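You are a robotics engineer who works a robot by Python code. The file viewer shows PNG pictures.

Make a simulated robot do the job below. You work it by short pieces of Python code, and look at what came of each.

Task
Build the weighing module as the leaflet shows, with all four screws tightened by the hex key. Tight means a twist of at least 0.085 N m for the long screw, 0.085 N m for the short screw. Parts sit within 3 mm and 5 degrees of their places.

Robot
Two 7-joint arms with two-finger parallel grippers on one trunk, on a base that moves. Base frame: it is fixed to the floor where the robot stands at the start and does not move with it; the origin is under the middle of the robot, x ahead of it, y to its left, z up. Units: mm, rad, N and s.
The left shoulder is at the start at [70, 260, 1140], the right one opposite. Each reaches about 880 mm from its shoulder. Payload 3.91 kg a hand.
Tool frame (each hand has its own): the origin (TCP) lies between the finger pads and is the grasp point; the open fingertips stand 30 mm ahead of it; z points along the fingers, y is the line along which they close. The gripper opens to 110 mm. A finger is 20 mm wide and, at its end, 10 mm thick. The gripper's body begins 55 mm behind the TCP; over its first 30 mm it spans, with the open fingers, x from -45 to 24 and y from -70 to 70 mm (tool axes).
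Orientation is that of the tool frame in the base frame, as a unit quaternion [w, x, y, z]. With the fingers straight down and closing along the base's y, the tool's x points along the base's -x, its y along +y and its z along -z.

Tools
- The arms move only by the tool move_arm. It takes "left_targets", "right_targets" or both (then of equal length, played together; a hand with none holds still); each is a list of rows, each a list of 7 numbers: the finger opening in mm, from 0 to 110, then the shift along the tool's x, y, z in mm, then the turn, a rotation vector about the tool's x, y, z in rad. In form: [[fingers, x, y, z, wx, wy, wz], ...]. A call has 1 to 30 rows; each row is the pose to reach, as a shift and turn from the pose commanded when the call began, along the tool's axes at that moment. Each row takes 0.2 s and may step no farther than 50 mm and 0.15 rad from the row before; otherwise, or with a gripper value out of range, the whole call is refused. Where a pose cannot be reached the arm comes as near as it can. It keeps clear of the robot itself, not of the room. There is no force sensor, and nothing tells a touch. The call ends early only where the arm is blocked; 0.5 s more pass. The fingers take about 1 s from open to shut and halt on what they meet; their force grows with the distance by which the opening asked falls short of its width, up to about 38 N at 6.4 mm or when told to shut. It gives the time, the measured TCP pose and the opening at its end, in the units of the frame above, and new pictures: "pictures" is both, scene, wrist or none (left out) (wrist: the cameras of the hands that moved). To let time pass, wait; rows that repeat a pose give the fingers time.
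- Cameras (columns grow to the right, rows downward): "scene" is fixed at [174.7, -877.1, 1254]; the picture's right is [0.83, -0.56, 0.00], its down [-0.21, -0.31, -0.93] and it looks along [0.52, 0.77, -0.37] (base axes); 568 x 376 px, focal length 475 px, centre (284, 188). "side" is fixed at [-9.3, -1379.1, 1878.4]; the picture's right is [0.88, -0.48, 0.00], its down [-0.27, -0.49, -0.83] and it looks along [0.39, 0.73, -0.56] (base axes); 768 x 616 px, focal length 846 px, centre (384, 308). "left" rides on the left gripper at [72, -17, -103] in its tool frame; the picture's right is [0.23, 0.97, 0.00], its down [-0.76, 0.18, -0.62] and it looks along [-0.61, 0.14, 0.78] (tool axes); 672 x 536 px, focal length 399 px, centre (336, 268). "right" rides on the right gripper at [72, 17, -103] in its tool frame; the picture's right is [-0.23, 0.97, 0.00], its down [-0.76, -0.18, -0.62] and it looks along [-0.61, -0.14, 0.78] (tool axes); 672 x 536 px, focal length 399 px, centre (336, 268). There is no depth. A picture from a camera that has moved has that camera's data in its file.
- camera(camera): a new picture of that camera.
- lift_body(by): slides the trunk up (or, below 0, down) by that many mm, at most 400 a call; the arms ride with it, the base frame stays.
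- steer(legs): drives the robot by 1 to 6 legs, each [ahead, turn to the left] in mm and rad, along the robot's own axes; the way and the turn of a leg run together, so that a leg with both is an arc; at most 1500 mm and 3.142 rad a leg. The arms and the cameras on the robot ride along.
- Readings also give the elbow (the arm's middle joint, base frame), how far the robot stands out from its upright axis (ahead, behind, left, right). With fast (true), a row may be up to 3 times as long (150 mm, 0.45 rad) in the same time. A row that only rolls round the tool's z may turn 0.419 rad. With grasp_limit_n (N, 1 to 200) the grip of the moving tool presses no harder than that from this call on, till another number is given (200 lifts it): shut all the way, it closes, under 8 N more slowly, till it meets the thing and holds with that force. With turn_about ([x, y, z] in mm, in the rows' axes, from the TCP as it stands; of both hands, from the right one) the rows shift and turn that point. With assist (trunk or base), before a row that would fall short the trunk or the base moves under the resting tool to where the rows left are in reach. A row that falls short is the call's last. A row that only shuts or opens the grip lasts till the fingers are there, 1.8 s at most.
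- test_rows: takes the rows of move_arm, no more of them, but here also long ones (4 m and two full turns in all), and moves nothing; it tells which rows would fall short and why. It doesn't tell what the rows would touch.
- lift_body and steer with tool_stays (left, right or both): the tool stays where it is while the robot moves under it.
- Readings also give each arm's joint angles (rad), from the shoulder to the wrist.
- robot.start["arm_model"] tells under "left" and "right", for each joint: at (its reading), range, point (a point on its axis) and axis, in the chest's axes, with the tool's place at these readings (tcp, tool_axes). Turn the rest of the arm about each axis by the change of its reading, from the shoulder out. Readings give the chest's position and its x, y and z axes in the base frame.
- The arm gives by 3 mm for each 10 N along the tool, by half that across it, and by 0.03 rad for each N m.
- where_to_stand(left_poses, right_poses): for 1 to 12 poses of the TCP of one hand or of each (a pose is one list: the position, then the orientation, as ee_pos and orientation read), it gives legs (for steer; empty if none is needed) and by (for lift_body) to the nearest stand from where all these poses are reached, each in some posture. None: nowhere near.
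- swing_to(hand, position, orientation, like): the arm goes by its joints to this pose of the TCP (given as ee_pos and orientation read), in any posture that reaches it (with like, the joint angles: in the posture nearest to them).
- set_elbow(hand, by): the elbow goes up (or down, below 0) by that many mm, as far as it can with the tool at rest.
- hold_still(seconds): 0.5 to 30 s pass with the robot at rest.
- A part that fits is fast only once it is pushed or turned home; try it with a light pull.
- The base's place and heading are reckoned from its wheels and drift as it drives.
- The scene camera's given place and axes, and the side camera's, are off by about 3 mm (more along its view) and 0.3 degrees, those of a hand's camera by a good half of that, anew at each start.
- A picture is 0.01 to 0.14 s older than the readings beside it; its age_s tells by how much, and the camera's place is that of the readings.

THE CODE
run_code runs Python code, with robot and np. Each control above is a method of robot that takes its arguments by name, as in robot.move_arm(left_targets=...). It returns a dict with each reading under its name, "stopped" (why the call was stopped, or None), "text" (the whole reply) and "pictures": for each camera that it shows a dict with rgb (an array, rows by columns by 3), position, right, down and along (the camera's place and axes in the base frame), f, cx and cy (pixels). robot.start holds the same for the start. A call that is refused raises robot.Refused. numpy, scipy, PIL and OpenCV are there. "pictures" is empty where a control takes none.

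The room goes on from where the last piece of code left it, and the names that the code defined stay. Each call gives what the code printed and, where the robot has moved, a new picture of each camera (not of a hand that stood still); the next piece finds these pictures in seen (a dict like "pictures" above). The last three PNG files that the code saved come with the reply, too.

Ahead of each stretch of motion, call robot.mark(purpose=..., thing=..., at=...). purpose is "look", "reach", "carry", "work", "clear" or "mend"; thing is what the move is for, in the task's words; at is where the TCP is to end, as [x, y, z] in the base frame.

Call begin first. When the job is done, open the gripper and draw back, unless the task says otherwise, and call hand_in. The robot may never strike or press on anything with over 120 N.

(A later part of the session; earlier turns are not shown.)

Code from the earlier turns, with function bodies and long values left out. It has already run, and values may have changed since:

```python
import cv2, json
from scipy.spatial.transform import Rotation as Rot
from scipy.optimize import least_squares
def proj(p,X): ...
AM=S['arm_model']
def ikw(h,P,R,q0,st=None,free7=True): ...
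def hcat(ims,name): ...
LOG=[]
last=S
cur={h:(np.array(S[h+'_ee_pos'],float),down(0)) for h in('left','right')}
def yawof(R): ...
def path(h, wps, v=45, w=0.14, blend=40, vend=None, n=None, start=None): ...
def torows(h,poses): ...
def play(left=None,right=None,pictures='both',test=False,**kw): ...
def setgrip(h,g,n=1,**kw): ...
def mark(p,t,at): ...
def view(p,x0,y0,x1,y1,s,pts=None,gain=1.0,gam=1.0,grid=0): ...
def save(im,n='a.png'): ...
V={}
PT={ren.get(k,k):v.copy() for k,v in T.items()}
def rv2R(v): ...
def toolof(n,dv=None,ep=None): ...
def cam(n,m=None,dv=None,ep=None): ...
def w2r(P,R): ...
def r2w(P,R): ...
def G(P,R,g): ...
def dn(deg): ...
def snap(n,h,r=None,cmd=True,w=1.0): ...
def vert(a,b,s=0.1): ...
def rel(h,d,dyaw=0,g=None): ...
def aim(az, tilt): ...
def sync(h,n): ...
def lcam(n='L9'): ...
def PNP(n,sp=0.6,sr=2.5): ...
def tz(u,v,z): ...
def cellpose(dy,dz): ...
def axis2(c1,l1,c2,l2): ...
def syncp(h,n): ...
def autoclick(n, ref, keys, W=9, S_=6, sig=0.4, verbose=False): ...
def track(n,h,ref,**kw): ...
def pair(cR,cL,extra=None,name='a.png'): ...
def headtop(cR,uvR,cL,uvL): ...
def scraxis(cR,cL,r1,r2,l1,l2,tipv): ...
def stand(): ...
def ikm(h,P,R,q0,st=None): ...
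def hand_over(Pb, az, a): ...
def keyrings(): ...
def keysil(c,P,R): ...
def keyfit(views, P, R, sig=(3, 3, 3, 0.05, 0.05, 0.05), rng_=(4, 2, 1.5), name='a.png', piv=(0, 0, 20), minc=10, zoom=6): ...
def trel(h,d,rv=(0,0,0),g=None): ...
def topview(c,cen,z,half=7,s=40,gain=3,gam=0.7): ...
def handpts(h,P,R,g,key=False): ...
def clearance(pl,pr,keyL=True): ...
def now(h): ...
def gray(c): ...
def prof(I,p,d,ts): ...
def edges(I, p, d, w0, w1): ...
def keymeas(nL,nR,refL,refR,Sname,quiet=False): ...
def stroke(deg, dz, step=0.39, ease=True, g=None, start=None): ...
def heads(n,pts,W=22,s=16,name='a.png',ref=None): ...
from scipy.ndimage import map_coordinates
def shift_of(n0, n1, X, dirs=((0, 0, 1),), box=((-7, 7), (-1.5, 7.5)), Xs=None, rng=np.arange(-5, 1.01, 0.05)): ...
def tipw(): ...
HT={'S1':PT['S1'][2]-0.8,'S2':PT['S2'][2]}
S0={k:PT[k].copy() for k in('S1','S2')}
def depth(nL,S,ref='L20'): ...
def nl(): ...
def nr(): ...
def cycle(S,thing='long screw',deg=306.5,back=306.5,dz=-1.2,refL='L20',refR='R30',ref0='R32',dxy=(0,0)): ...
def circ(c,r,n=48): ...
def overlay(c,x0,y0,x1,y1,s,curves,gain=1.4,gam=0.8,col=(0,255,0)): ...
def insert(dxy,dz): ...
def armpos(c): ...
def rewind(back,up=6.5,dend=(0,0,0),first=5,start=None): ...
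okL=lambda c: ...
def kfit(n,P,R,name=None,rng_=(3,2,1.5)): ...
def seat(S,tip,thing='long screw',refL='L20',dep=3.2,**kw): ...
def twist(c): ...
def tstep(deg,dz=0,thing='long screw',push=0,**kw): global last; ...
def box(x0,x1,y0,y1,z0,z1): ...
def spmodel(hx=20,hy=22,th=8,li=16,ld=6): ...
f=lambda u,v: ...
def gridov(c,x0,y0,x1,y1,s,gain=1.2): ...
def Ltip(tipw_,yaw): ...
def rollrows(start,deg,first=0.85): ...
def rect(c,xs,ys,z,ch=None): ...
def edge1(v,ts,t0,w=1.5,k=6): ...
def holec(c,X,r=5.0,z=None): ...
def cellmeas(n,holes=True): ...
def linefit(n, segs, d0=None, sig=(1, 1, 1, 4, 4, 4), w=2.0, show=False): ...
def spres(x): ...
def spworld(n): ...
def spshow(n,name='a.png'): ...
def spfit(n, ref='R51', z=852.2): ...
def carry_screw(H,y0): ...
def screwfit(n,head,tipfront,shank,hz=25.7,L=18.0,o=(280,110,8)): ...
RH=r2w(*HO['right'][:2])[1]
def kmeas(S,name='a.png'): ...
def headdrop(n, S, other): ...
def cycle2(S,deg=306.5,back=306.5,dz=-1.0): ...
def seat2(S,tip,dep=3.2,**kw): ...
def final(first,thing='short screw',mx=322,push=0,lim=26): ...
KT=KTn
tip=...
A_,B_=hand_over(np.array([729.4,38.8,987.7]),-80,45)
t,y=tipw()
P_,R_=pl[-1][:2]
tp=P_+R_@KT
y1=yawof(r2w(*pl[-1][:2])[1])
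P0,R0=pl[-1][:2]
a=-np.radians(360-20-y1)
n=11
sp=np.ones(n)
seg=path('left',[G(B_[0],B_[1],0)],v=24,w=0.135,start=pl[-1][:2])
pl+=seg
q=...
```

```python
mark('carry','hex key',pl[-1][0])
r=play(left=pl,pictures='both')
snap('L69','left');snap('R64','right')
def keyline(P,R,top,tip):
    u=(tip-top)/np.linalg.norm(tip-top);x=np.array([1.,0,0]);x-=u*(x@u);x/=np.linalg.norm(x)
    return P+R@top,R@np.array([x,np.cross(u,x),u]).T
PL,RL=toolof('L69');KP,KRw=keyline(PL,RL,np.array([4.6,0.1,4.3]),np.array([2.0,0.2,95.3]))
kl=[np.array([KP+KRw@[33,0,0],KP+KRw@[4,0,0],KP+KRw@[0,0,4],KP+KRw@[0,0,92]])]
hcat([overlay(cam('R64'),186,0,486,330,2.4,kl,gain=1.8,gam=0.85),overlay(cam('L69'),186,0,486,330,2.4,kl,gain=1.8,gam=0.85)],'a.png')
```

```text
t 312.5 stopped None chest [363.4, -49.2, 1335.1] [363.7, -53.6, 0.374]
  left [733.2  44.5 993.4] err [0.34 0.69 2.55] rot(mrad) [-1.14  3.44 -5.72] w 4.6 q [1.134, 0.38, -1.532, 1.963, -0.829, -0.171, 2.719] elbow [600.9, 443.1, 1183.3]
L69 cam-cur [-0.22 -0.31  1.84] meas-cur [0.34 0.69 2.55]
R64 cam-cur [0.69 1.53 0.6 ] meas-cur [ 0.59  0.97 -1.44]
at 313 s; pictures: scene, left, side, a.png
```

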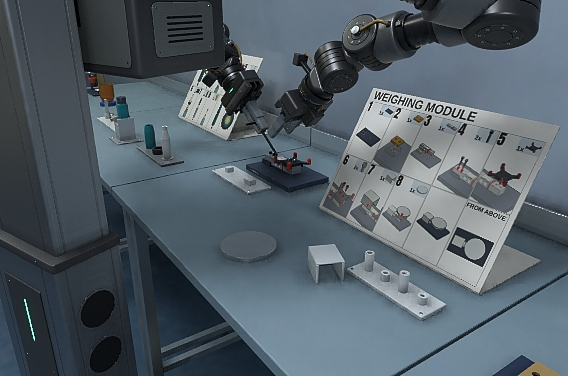

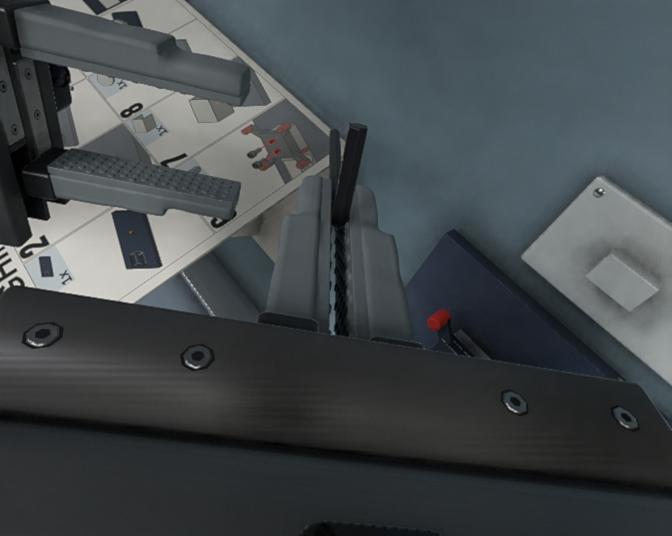

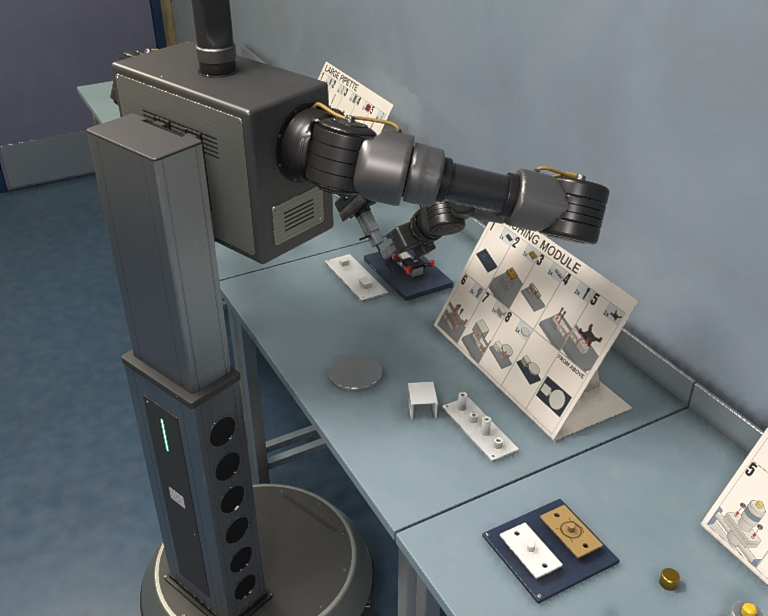

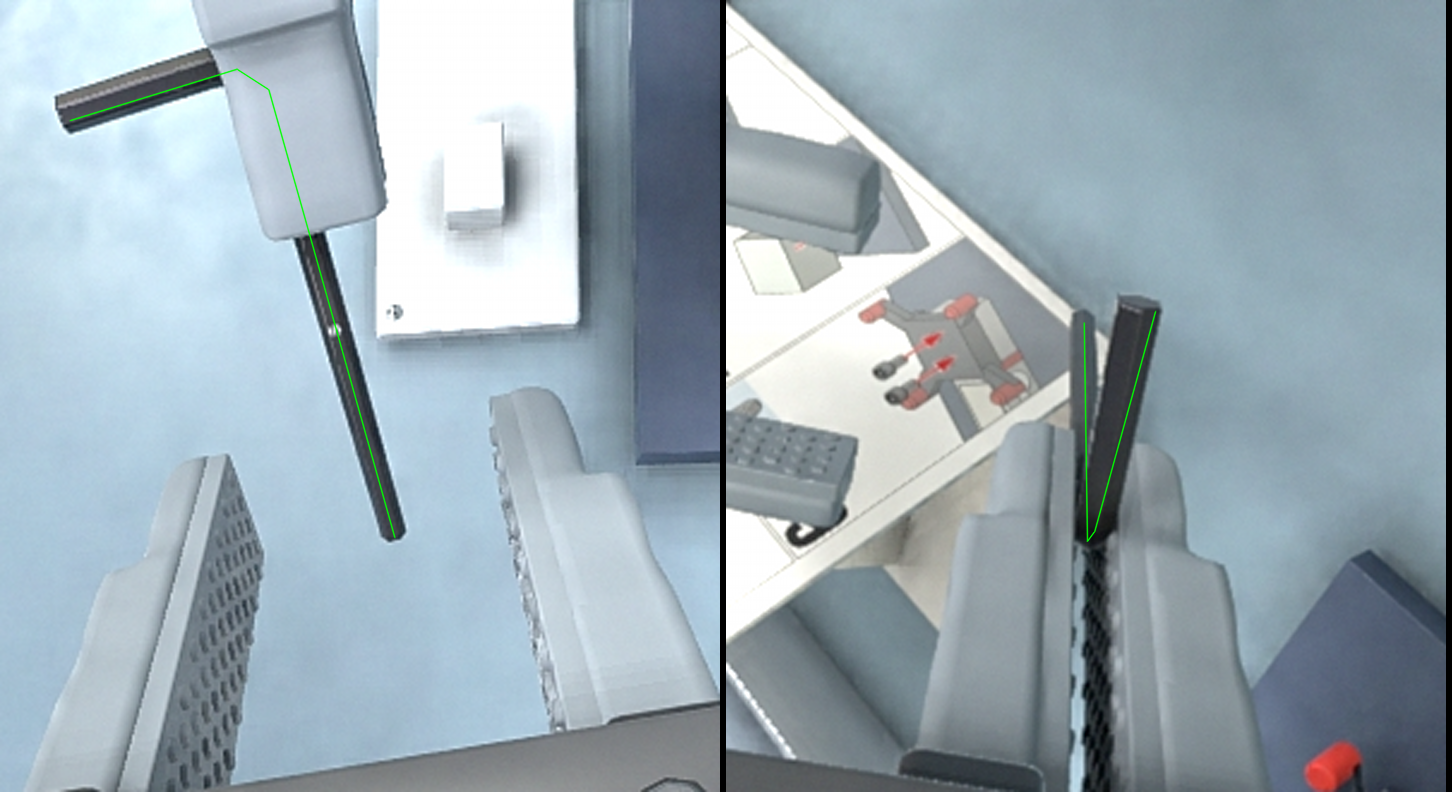

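```python
u=KRw[:,2];az_=KRw[:,1];RA=np.array([-u,np.cross(az_,-u),az_]).T;PA=KP+55*u-26.8*az_
PR,RR=toolof('R64');Pc,Rc=r2w(*cur['right']);off=PR-Pc
print(PA,off,Rot.from_matrix(RA@Rc.T).as_rotvec()*1000,RR.T@(PA-PR))
pr=path('right',[G(PA-off-12*az_,RA,18),G(PA-off,RA,16)],v=14,blend=6)
mark('reach','hex key',pr[-1][0])
r=play(right=pr,pictures='both')
snap('L70','left');snap('R65','right')
PR,RR=toolof('R65');PL,RL=toolof('L70');KP,KRw=keyline(PL,RL,np.array([4.6,0.1,4.3]),np.array([2.0,0.2,95.3]))
print('key in right tool',RR.T@(KP+55*KRw[:,2]-PR),RR.T@KRw[:,2])
kl=[np.array([KP+KRw@[33,0,0],KP+KRw@[4,0,0],KP+KRw@[0,0,4],KP+KRw@[0,0,92]])]
mid_=[np.array([PR+RR@[x,0,27] for x in(-40,55)])]
hcat([overlay(cam('R65'),236,60,436,330,3,mid_,gain=1.8,gam=0.85),overlay(cam('L70'),236,60,436,330,3,mid_,gain=1.8,gam=0.85)],'a.png')
```

```text
[736.4  -19.39 968.19] [ 0.43  0.83 -0.28] [  3.97 -17.65  17.14] [-0.31 -3.66 44.14]
t 314.6 stopped None chest [363.1, -49.2, 1335.1] [363.7, -53.6, 0.374]
  right [739.5 -16.2 969.6] err [-0.75  1.03  0.15] rot(mrad) [0.05 1.08 1.02] w 16.0 q [1.147, 0.841, -1.82, 2.262, -0.421, -0.389, -2.032] elbow [851.7, -420.8, 1217.3]
L70 cam-cur [-0.45 -0.4   1.8 ] meas-cur [0.14 0.69 2.55]
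R65 cam-cur [-1.27  1.27 -0.25] meas-cur [-0.75  1.03  0.15]
key in right tool [-0.33  0.96 26.92] [-1. -0. -0.]
at 315 s; pictures: scene, right, side, a.png
```

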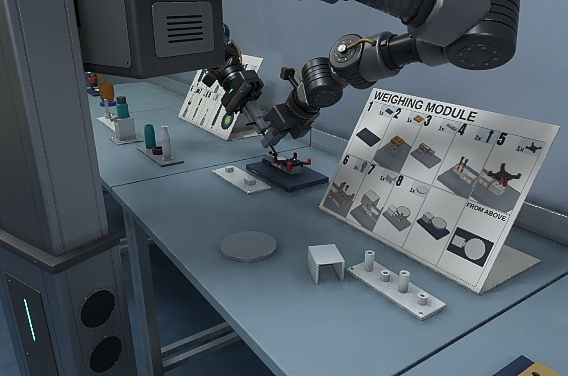

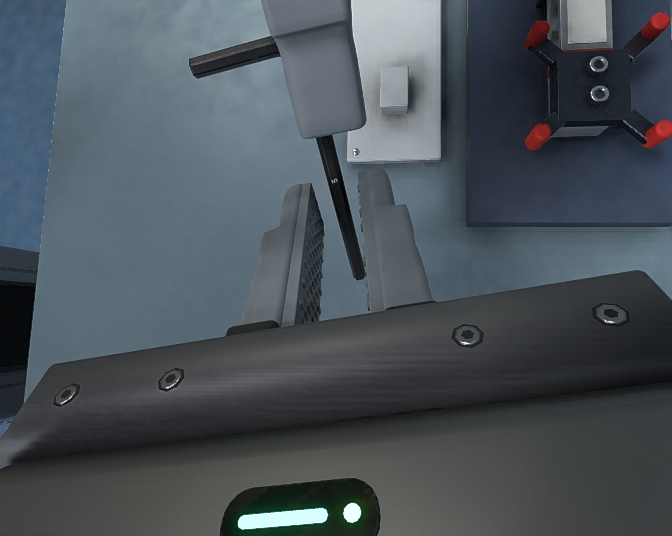

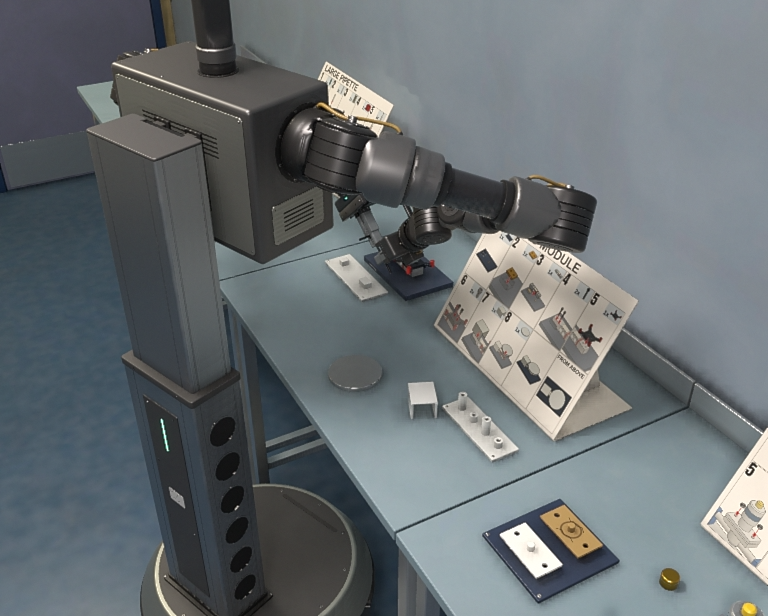

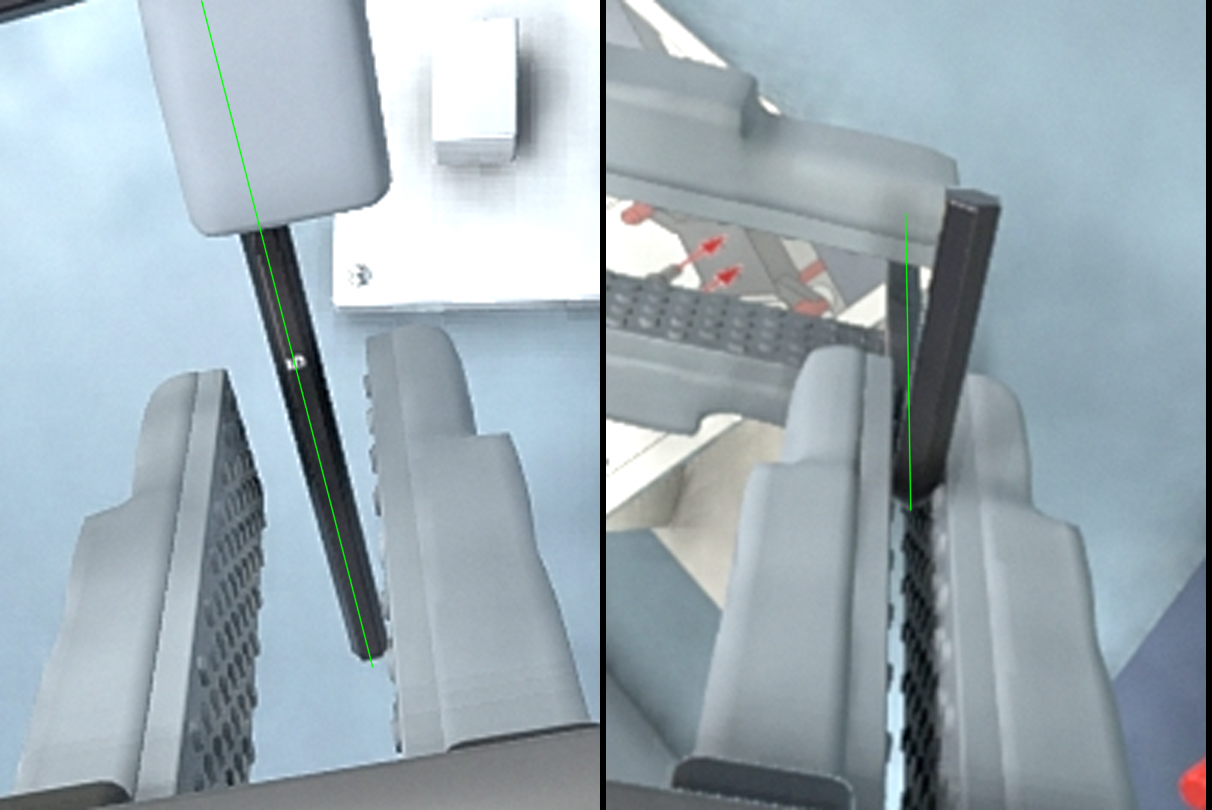

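```python
mark('reach','hex key',cur['right'][0])
r=setgrip('right',0,pictures='none',grasp_limit_n=200)
out=[]
for n in V:
    c=cam(n);X=np.array([580,-160,806.]);d=X-c['position']
    if d@np.array(c['along'])>0:
        p=proj(c,X);H_,W_=c['rgb'].shape[:2]
        if -40<p[0]<W_+40 and -40<p[1]<(H_ if V[n]['h'] in('scene','side') else 350): out.append((n,int(np.linalg.norm(d)),int(np.degrees(np.arctan2(d[1],d[0]))),int(np.degrees(np.arcsin(-d[2]/np.linalg.norm(d)))),p.round().tolist()))
print(out)
ims=[]
for n,*_ in out[:6]:
    c=cam(n);q=proj(c,circ([580,-160,804],72));lo=np.clip(q.min(0),0,None).astype(int);hi=np.minimum(q.max(0)+[0,4],c['rgb'].shape[1::-1]).astype(int)
    s=min(470/(hi[0]-lo[0]),470/(hi[1]-lo[1]));im=view(c,lo[0],lo[1],hi[0],hi[1],s,None,gain=1.6,gam=0.85);cv2.putText(im,n,(5,18),0,0.6,(255,255,0),1);ims.append(im)
hcat(ims[:3],'a.png');hcat(ims[3:],'b.png')
```

```text
t 315.2 stopped None chest [363.1, -49.1, 1335.1] [363.7, -53.6, 0.374]
  right [739.7 -16.3 970. ] err [-0.55  0.93  0.55] rot(mrad) [0.05 1.08 1.02] w 4.6 q [1.148, 0.841, -1.82, 2.262, -0.424, -0.389, -2.028] elbow [851.7, -420.8, 1217.3]
[('sc', 938, 60, 28, [248.0, 245.0]), ('sd', 1731, 64, 38, [354.0, 372.0]), ('L0', 454, -74, 53, [-37.0, -37.0]), ('R0', 507, 37, 55, [538.0, 162.0]), ('L2', 446, -73, 37, [481.0, 348.0]), ('R4', 362, -133, 51, [204.0, 238.0]), ('R24', 260, -61, 35, [58.0, 315.0]), ('R25', 248, -61, 31, [38.0, 344.0]), ('R26', 247, -61, 31, [38.0, 343.0])]
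at 315 s; pictures: scene, right, side, a.png, b.png
```

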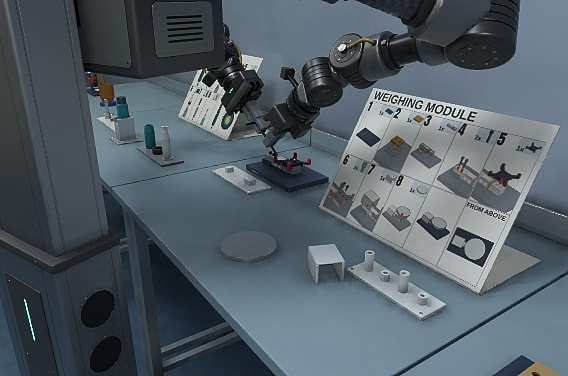

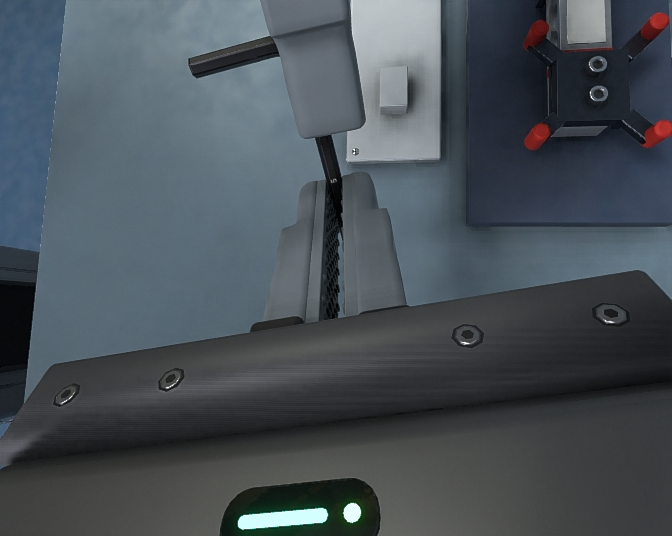

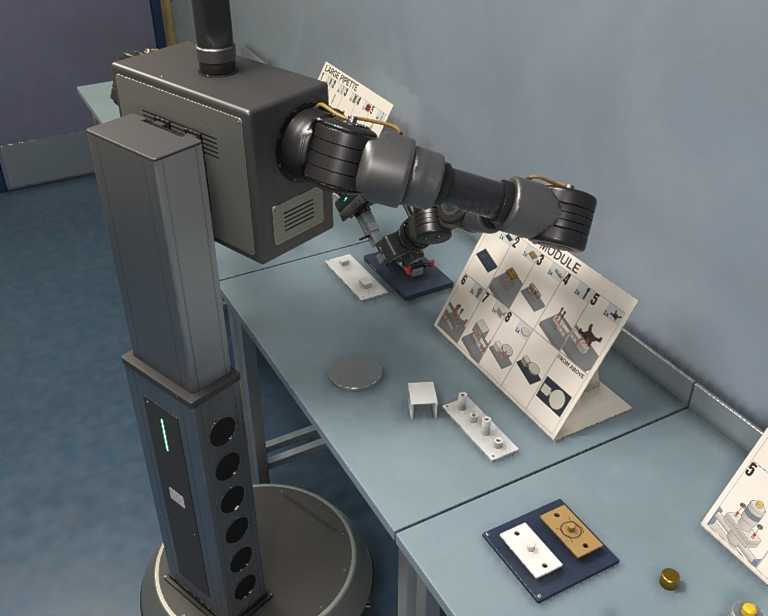

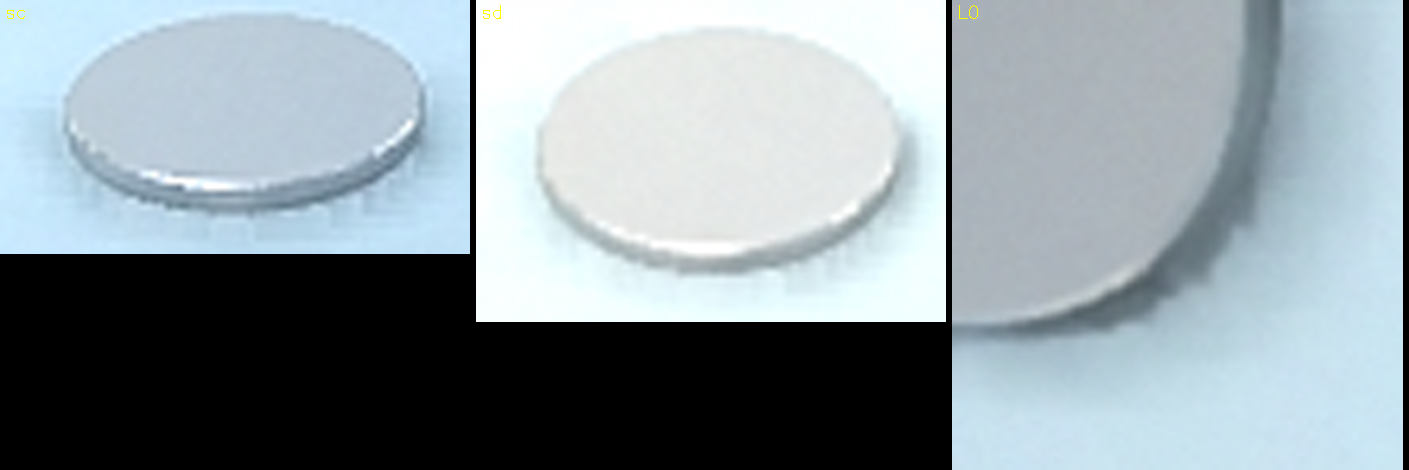

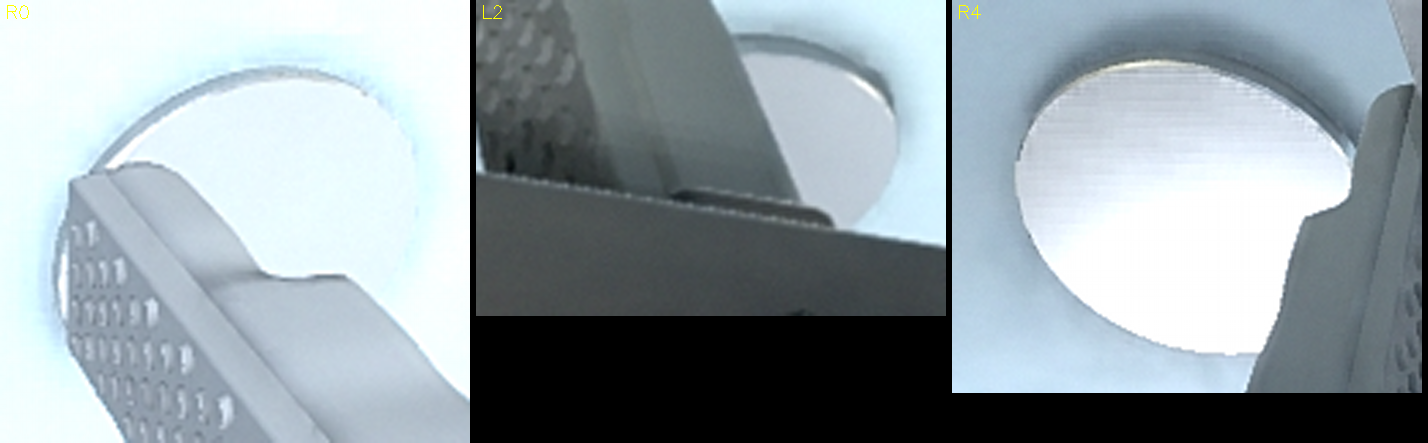

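```python
def panshow(x,names,name='a.png',S=600):
    ims=[]
    for n in names:
        c=cam(n);q=proj(c,circ([x[0],x[1],804],66));lo=np.clip(q.min(0),0,None).astype(int);hi=np.minimum(q.max(0)+[0,4],c['rgb'].shape[1::-1]).astype(int)
        if V[n]['h'] in('left','right'): hi[1]=min(hi[1],400)
        s=min(S/(hi[0]-lo[0]),S/(hi[1]-lo[1]));ims.append(overlay(c,lo[0],lo[1],hi[0],hi[1],s,[circ([x[0],x[1],z],x[2],96) for z in x[3:5]],gain=1.3,gam=0.9))
    hcat(ims,name)
panshow([579,-158,55,800,807],['R4','R24','sc'],'a.png');panshow([579,-158,55,800,807],['R0','L0','sd'],'b.png')
```

```text
at 315 s; pictures: a.png, b.png
```

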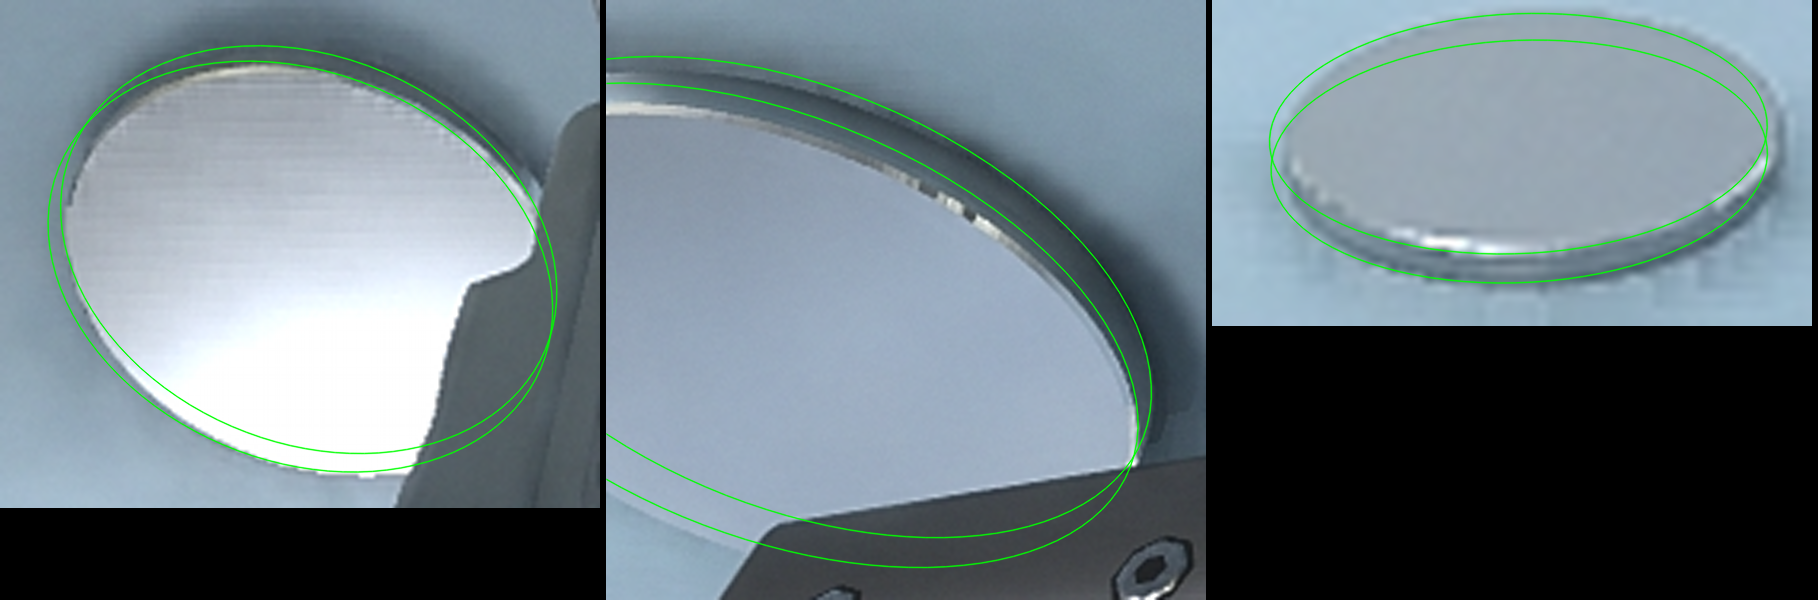

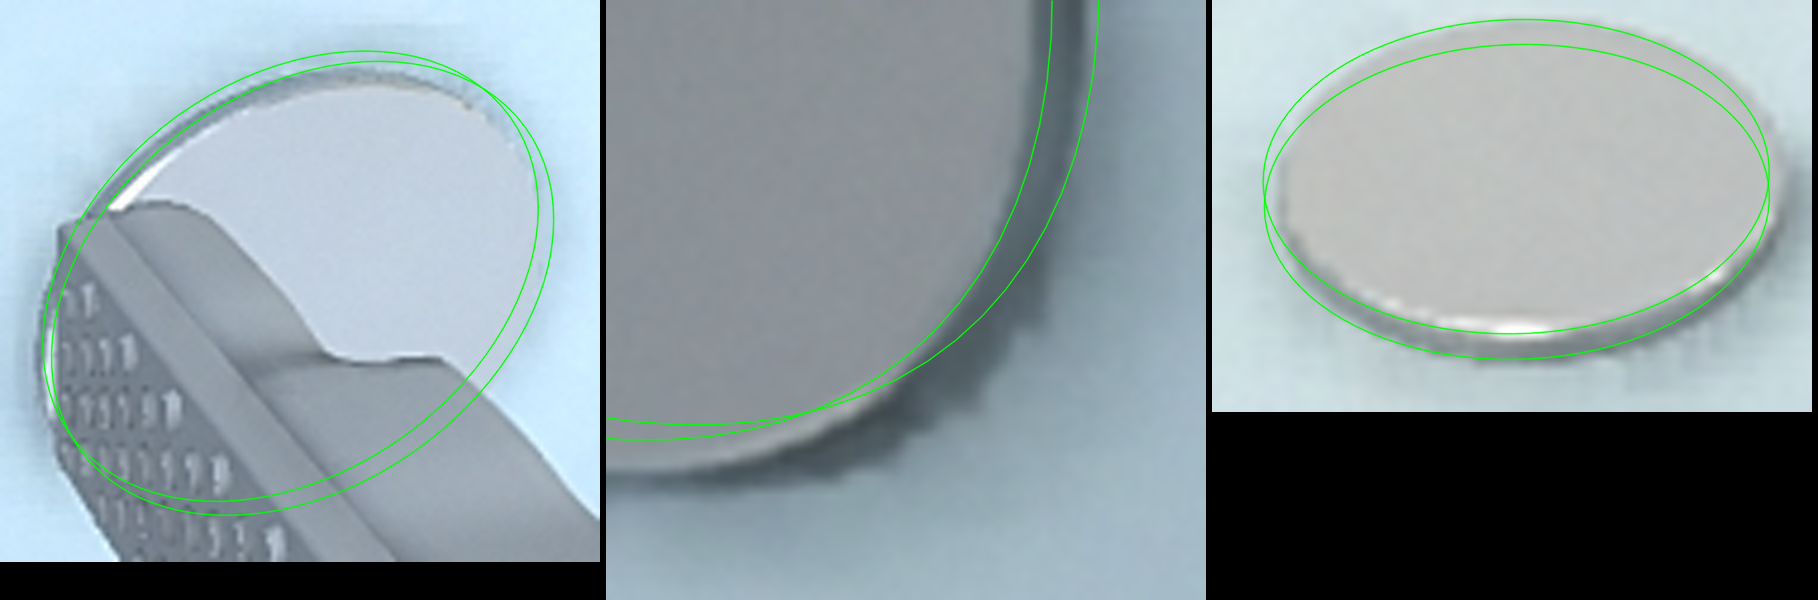

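```python
def panfit(x0,views,sig=(5,5,3,0.5,3),fil=1.5):
    # outline of a squat cylinder with a rounded top edge; views: (name, keep(uv))
    x=np.array(x0,float);al=np.radians(np.arange(0,360,4))
    def sil(c,x):
        pts=[]
        for a in al:
            e=np.array([np.cos(a),np.sin(a),0]);C=np.array([x[0],x[1],0])
            cand=np.array([C+e*x[2]+[0,0,x[3]]]+[C+e*(x[2]-fil+fil*np.cos(b))+[0,0,x[4]-fil+fil*np.sin(b)] for b in np.radians([0,22,45,68,90])])
            q=proj(c,cand);t=proj(c,cand[0]+np.array([-e[1],e[0],0]))-q[0];n=np.array([t[1],-t[0]])/np.linalg.norm(t)
            if n@(q[0]-proj(c,C+[0,0,x[3]]))<0:n=-n
            i=np.argmax(q@n);pts.append((q[i],n))
        return pts
    for w in(3.5,2,1.5):
        obs=[]
        for n_,ok in views:
            c=cam(n_);I=cv2.GaussianBlur(c['rgb'].astype(np.float32),(0,0),0.5);o=[]
            for j,(p,n) in enumerate(sil(c,x)):
                if not(6<p[0]<I.shape[1]-6 and 6<p[1]<I.shape[0]-6 and ok(p)):continue
                ts=np.arange(-w-.5,w+.51,.1);pr=np.stack([map_coordinates(I[...,k],[p[1]+ts*n[1]-.5,p[0]+ts*n[0]-.5],order=1) for k in range(3)],1)
                v=(pr[:,2]-pr[:,0])/(pr.sum(1)+20);g=v[10:]-v[:-10];g2=np.linalg.norm(pr[10:]-pr[:-10],axis=1);i=g2.argmax()
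                if g2[i]>8 and 0<i<len(g2)-1:o.append((j,p+ts[i+5]*n))
            obs.append(o)
        def f(y):
            r=[]
            for k,((n_,_),o) in enumerate(zip(views,obs)):
                s_=sil(cam(n_),y[:5]);sh=y[5+2*k:7+2*k];r+=[((s_[j][0]+sh-p)@s_[j][1])/0.5 for j,p in o]
            return np.r_[r,(y[:5]-x0)/np.array(sig),y[5:]/0.8]
        s=least_squares(f,np.r_[x,np.zeros(2*len(views))],loss='soft_l1');x=s.x[:5]
    print('pan',x,[len(o) for o in obs],'shifts',np.round(s.x[5:],1));return x
allok=lambda p:True
PAN=panfit([581,-160.5,55,800.3,809],[('sc',allok),('sd',allok),('R4',lambda p:p[0]<238 and not(p[1]>232 and p[0]>222)),('R24',lambda p:p[1]<318),('L2',lambda p:p[0]>500 and p[1]<345)])
panshow(PAN,['R4','R24','sc'],'a.png')
LEAF=np.array([880,-300,930.]);out=[]
for n in V:
    c=cam(n);d=np.array([840,-330,860.])-c['position']
    if d@np.array(c['along'])>0:
        p=proj(c,np.array([840,-330,860.]))
        if 0<p[0]<672 and 0<p[1]<330: out.append((n,int(np.linalg.norm(d)),p.round().tolist()))
print(out);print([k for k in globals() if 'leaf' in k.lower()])
```

```text
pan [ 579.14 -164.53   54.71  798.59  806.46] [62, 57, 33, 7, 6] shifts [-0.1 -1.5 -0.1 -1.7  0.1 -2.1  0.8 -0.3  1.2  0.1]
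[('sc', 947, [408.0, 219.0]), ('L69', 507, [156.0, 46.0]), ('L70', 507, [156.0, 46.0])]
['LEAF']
at 315 s; pictures: a.png
```

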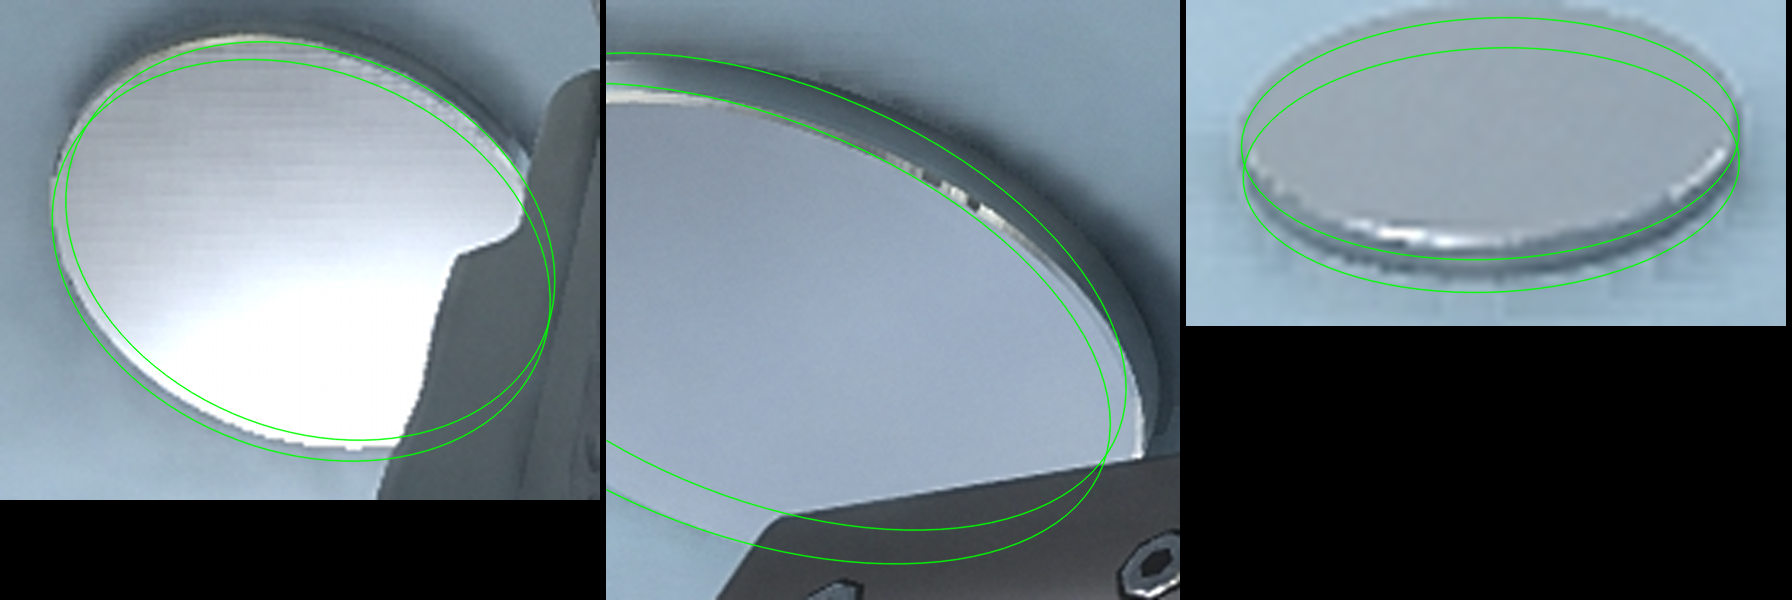

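```python
ims=[r_['pictures']['scene']['rgb'].astype(float) for r_ in LOG if 'scene' in r_.get('pictures',{})]
print(len(ims))
acc=[robot.camera(camera='side')['pictures']['side']['rgb'].astype(float) for i in range(1)]
c=cam('sd');c2=dict(c);c2['rgb']=np.mean(acc,0).astype(np.uint8)
sc_=dict(cam('sc'))
hcat([view(sc_,335,160,525,275,5.5,None,gain=1.3,gam=0.9),view(c2,460,310,590,425,5.5,None,gain=1.1,gam=1)],'a.png')
save(view(cam('L69'),0,0,340,260,3.6,None,gain=1.5,gam=0.9),'b.png')
```

```text
17
at 315 s; pictures: a.png, b.png
```

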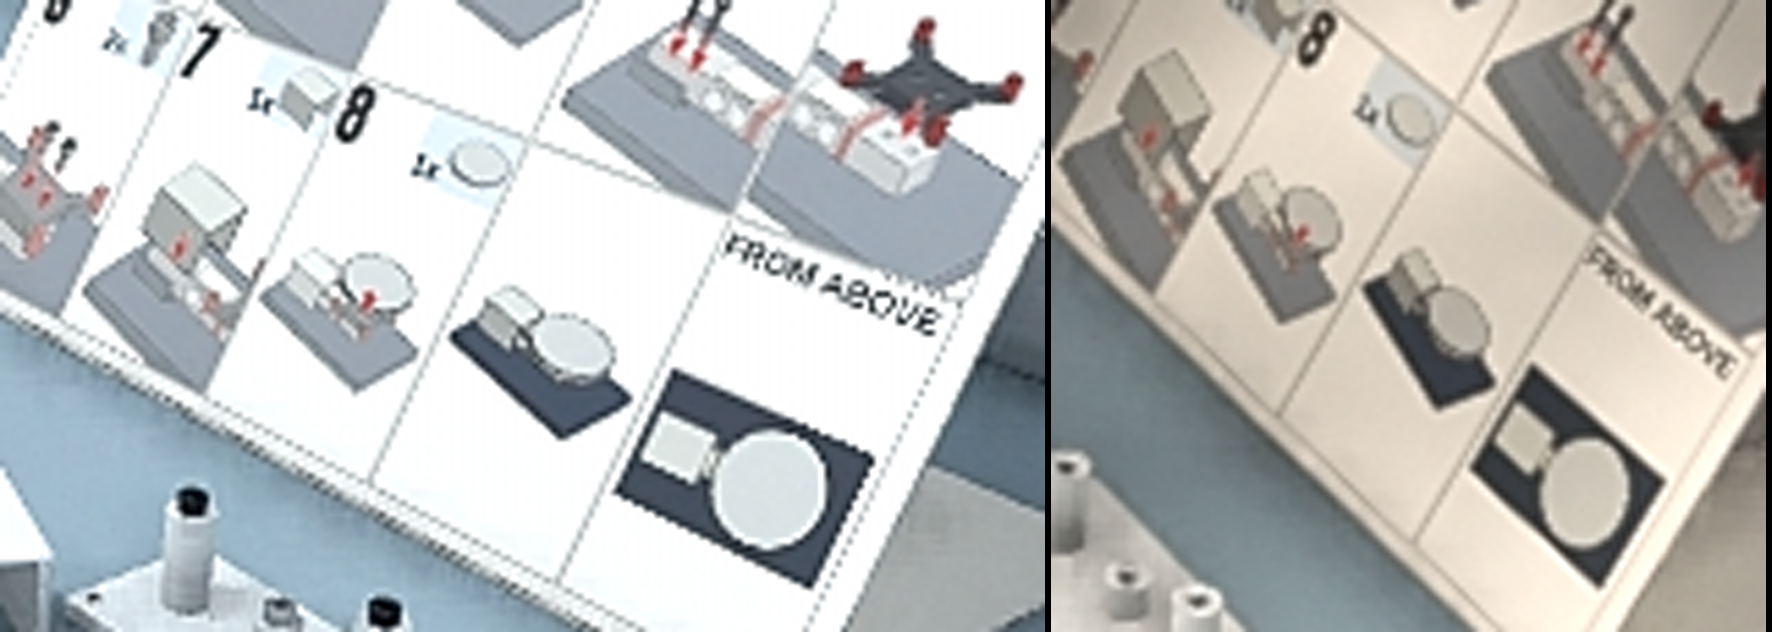

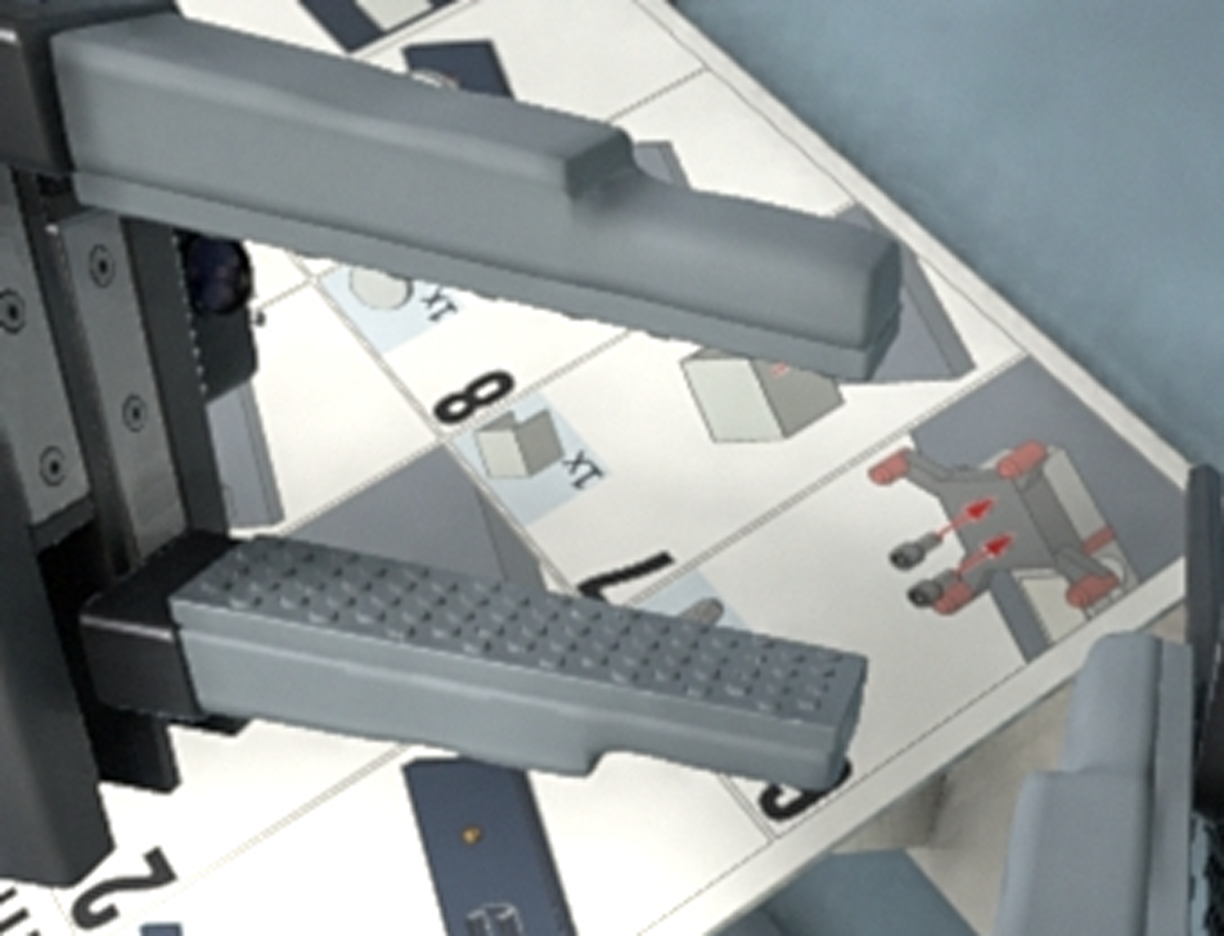

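```python
def pose7(P,R):
    P,R=w2r(P,R);q=Rot.from_matrix(R).as_quat();return [float(a) for a in P]+[float(q[3]),float(q[0]),float(q[1]),float(q[2])]
CV=np.mean([PT['cover%d'%i] for i in(1,2,3,4)],0);print(CV,[PT['cover%d'%i] for i in(1,2,3,4)])
def wts(name,**kw):
    try:
        r=robot.where_to_stand(**kw);print(name,{k:v for k,v in r.items() if k in('legs','by')},r['text'][:0])
    except Exception as e: print(name,'ERR',e)
cpick=[pose7([CV[0],CV[1],z],dn(-113.7)) for z in(848,900)];cplace=[pose7([867.7,192,z],dn(-90)) for z in(864,915)]
wts('cover R',right_poses=cpick+cplace);wts('cover L',left_poses=cpick+cplace)
for yw in(-90,-135,-45,0,180):
    pp=[pose7([581,-161.5,z],dn(yw)) for z in(831,900)]
    wts('pan R %d'%yw,right_poses=pp+[pose7([868,97,886],dn(-90))]);wts('pan L %d'%yw,left_poses=pp+[pose7([868,97,886],dn(0))])
print(stand(),last['trunk travel left (down, up)'])
```

```text
[ 648.61 -315.46  839.03] [array([ 638.34, -277.48,  838.94]), array([ 683.71, -296.95,  839.01]), array([ 658.91, -353.3 ,  839.25]), array([ 613.47, -334.09,  838.9 ])]
cover R {'legs': [[0.0, 0.524]], 'by': 0.0} 
cover L {'legs': [[0.0, -1.571], [150.0, 0.0], [0.0, 1.047]], 'by': 0.0} 
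pan R -90 {'legs': [[0.0, -1.107], [-167.7, 0.0], [0.0, 1.368]], 'by': 0.0} 
pan L -90 {'legs': [[0.0, -0.524]], 'by': 0.0} 
pan R -135 {'legs': [[0.0, -1.107], [-167.7, 0.0], [0.0, 1.368]], 'by': 0.0} 
pan L -135 {'legs': [[0.0, -0.524]], 'by': 0.0} 
pan R -45 {'legs': [[0.0, -1.107], [-167.7, 0.0], [0.0, 1.368]], 'by': 0.0} 
pan L -45 {'legs': [[0.0, 1.107], [-167.7, 0.0], [0.0, -1.368]], 'by': 0.0} 
pan R 0 {'legs': [[0.0, -1.571], [75.0, 0.0], [0.0, 1.571]], 'by': 0.0} 
pan L 0 {'legs': [[-75.0, 0.0], [0.0, -0.262]], 'by': -300.0} 
pan R 180 {'legs': [[0.0, -1.107], [-167.7, 0.0], [0.0, 1.368]], 'by': 0.0} 
pan L 180 {'legs': [[0.0, -0.524]], 'by': 0.0} 
(np.float64(363.1), np.float64(-49.1), np.float64(0.37224272421786225), np.float64(1335.1)) [-842.0, 98.0]
at 315 s; pictures: scene, side
```

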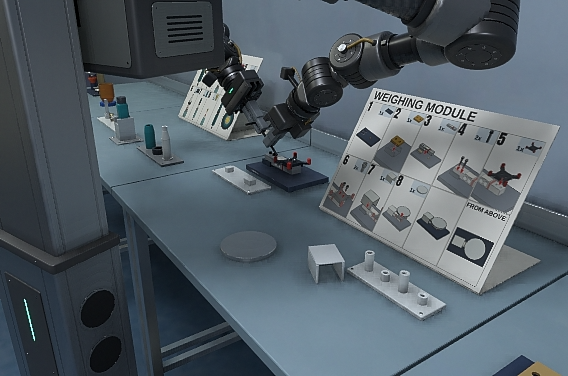

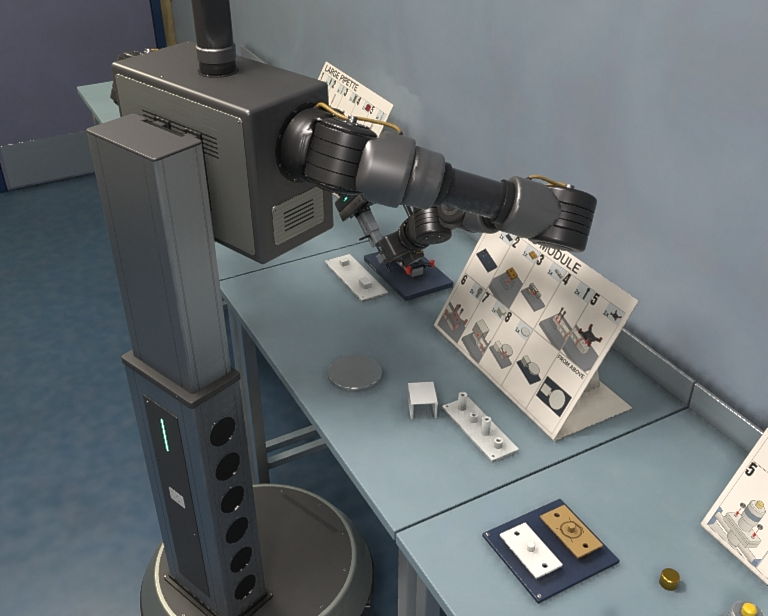

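```python
cpick=[pose7([CV[0],CV[1],z],dn(-113.7)) for z in(848,885)];cplace=[pose7([867.7,192,z],dn(-90)) for z in(864,910)]
for yw in(-90,-45,0):
    e=-dn(yw)[:,0]*24
    pp=[pose7(np.array([581,-161.5,z])+e,dn(yw)) for z in(831,870)]
    wts('both R %d'%yw,right_poses=cpick+cplace+pp+[pose7([868,73,886],dn(-90))])
    wts('cover R, pan L %d'%yw,right_poses=cpick+cplace,left_poses=pp+[pose7([868,73,886],dn(-90))])
# own search: turn on the spot and trunk height, joint limits only
Q0=np.array([1.2,0.9,-2.15,2.2,-0.8,-0.5,-1.9])
def margin(h,q): 
    R_=np.array(AM[h]['range']);return np.minimum(q-R_[:,0],R_[:,1]-q)[:6].min()
TG=[('cover',[CV[0],CV[1],848],-113.7),('cover up',[CV[0],CV[1],890],-113.7),('cplace',[867.7,192,864],-90),('pan',[581,-185,831],-90),('pan up',[581,-185,880],-90),('pplace',[868,73,886],-90)]
for hd in(0.374,0.6,0.8,0.9,1.0,1.15):
    for zc in(1335,1420):
        st=(363.1,-49.1,hd,zc);o=[]
        for nm,P,yw in TG:
            q,e,el=ikw('right',*w2r(P,dn(yw)),Q0 if 'place' not in nm else np.array([1.4,-0.2,-2.05,0.9,-1.15,0.2,-1.6]),st);o.append('%s %.3f'%(nm,e))
        print(hd,zc,o)
```

```text
both R -90 {'legs': [[0.0, -0.785], [-106.1, 0.0], [0.0, 1.309]], 'by': 0.0} 
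cover R, pan L -90 {'legs': None, 'by': None} 
both R -45 {'legs': [[0.0, -0.785], [-106.1, 0.0], [0.0, 1.309]], 'by': 0.0} 
cover R, pan L -45 {'legs': None, 'by': None} 
both R 0 {'legs': [[0.0, 0.262]], 'by': 0.0} 
cover R, pan L 0 {'legs': None, 'by': None} 
0.374 1335 ['cover 0.000', 'cover up 0.021', 'cplace 0.004', 'pan 0.000', 'pan up 0.059', 'pplace 0.000']
0.374 1420 ['cover 0.000', 'cover up 0.000', 'cplace 0.088', 'pan 0.000', 'pan up 0.000', 'pplace 0.000']
0.6 1335 ['cover 0.001', 'cover up 0.036', 'cplace 0.000', 'pan 0.021', 'pan up 0.124', 'pplace 0.000']
0.6 1420 ['cover 0.001', 'cover up 0.000', 'cplace 0.000', 'pan 0.000', 'pan up 0.000', 'pplace 0.000']
0.8 1335 ['cover 0.001', 'cover up 0.010', 'cplace 0.000', 'pan 0.001', 'pan up 0.101', 'pplace 0.000']
0.8 1420 ['cover 0.000', 'cover up 0.000', 'cplace 0.000', 'pan 0.000', 'pan up 0.001', 'pplace 0.000']
0.9 1335 ['cover 0.000', 'cover up 0.001', 'cplace 0.000', 'pan 0.001', 'pan up 0.096', 'pplace 0.000']
0.9 1420 ['cover 0.000', 'cover up 0.000', 'cplace 0.000', 'pan 0.000', 'pan up 0.001', 'pplace 0.000']
1.0 1335 ['cover 0.000', 'cover up 0.001', 'cplace 0.000', 'pan 0.000', 'pan up 0.082', 'pplace 0.000']
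1.0 1420 ['cover 0.000', 'cover up 0.000', 'cplace 0.000', 'pan 0.001', 'pan up 0.001', 'pplace 0.000']
1.15 1335 ['cover 0.000', 'cover up 0.000', 'cplace 0.000', 'pan 0.001', 'pan up 0.049', 'pplace 0.001']
1.15 1420 ['cover 0.000', 'cover up 0.000', 'cplace 0.000', 'pan 0.001', 'pan up 0.000', 'pplace 0.000']
at 315 s; pictures: scene, side
```

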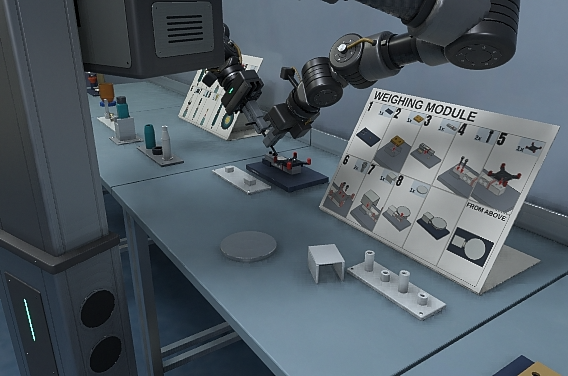

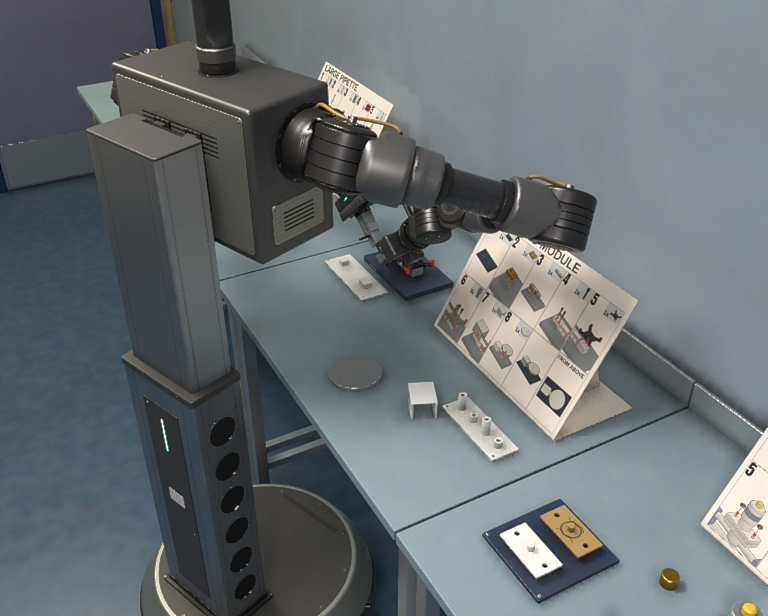

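```python
LPARK=G([640,330,1010],B_[1],50)
route=[G([600,-10,900],dn(-30),0),G([550,3.5,831],dn(-3.9),0),G([560,0,880],dn(-3.9),40),G([670,-150,890],dn(-70),66),G([CV[0],CV[1],885],dn(-113.7),66),G([CV[0],CV[1],848],dn(-113.7),66),G([CV[0]+10,CV[1]+10,885],dn(-113.7),66),G([730,-100,900],dn(-100),66),G([867.7,192,915],dn(-90),66),G([867.7,192,864],dn(-90),66),G([867.7,192,915],dn(-90),66),G([605,-161.5,865],dn(0),110),G([605,-161.5,831],dn(0),110),G([610,-155,865],dn(0),110),G([868,73,910],dn(-90),110),G([868,73,886],dn(-90),110)]
r=robot.test_rows(right_targets=torows('right',route),left_targets=torows('left',[LPARK]*len(route)));print(r['text'])
```

```text
every row is in reach
at 315 s; pictures: scene, side
```

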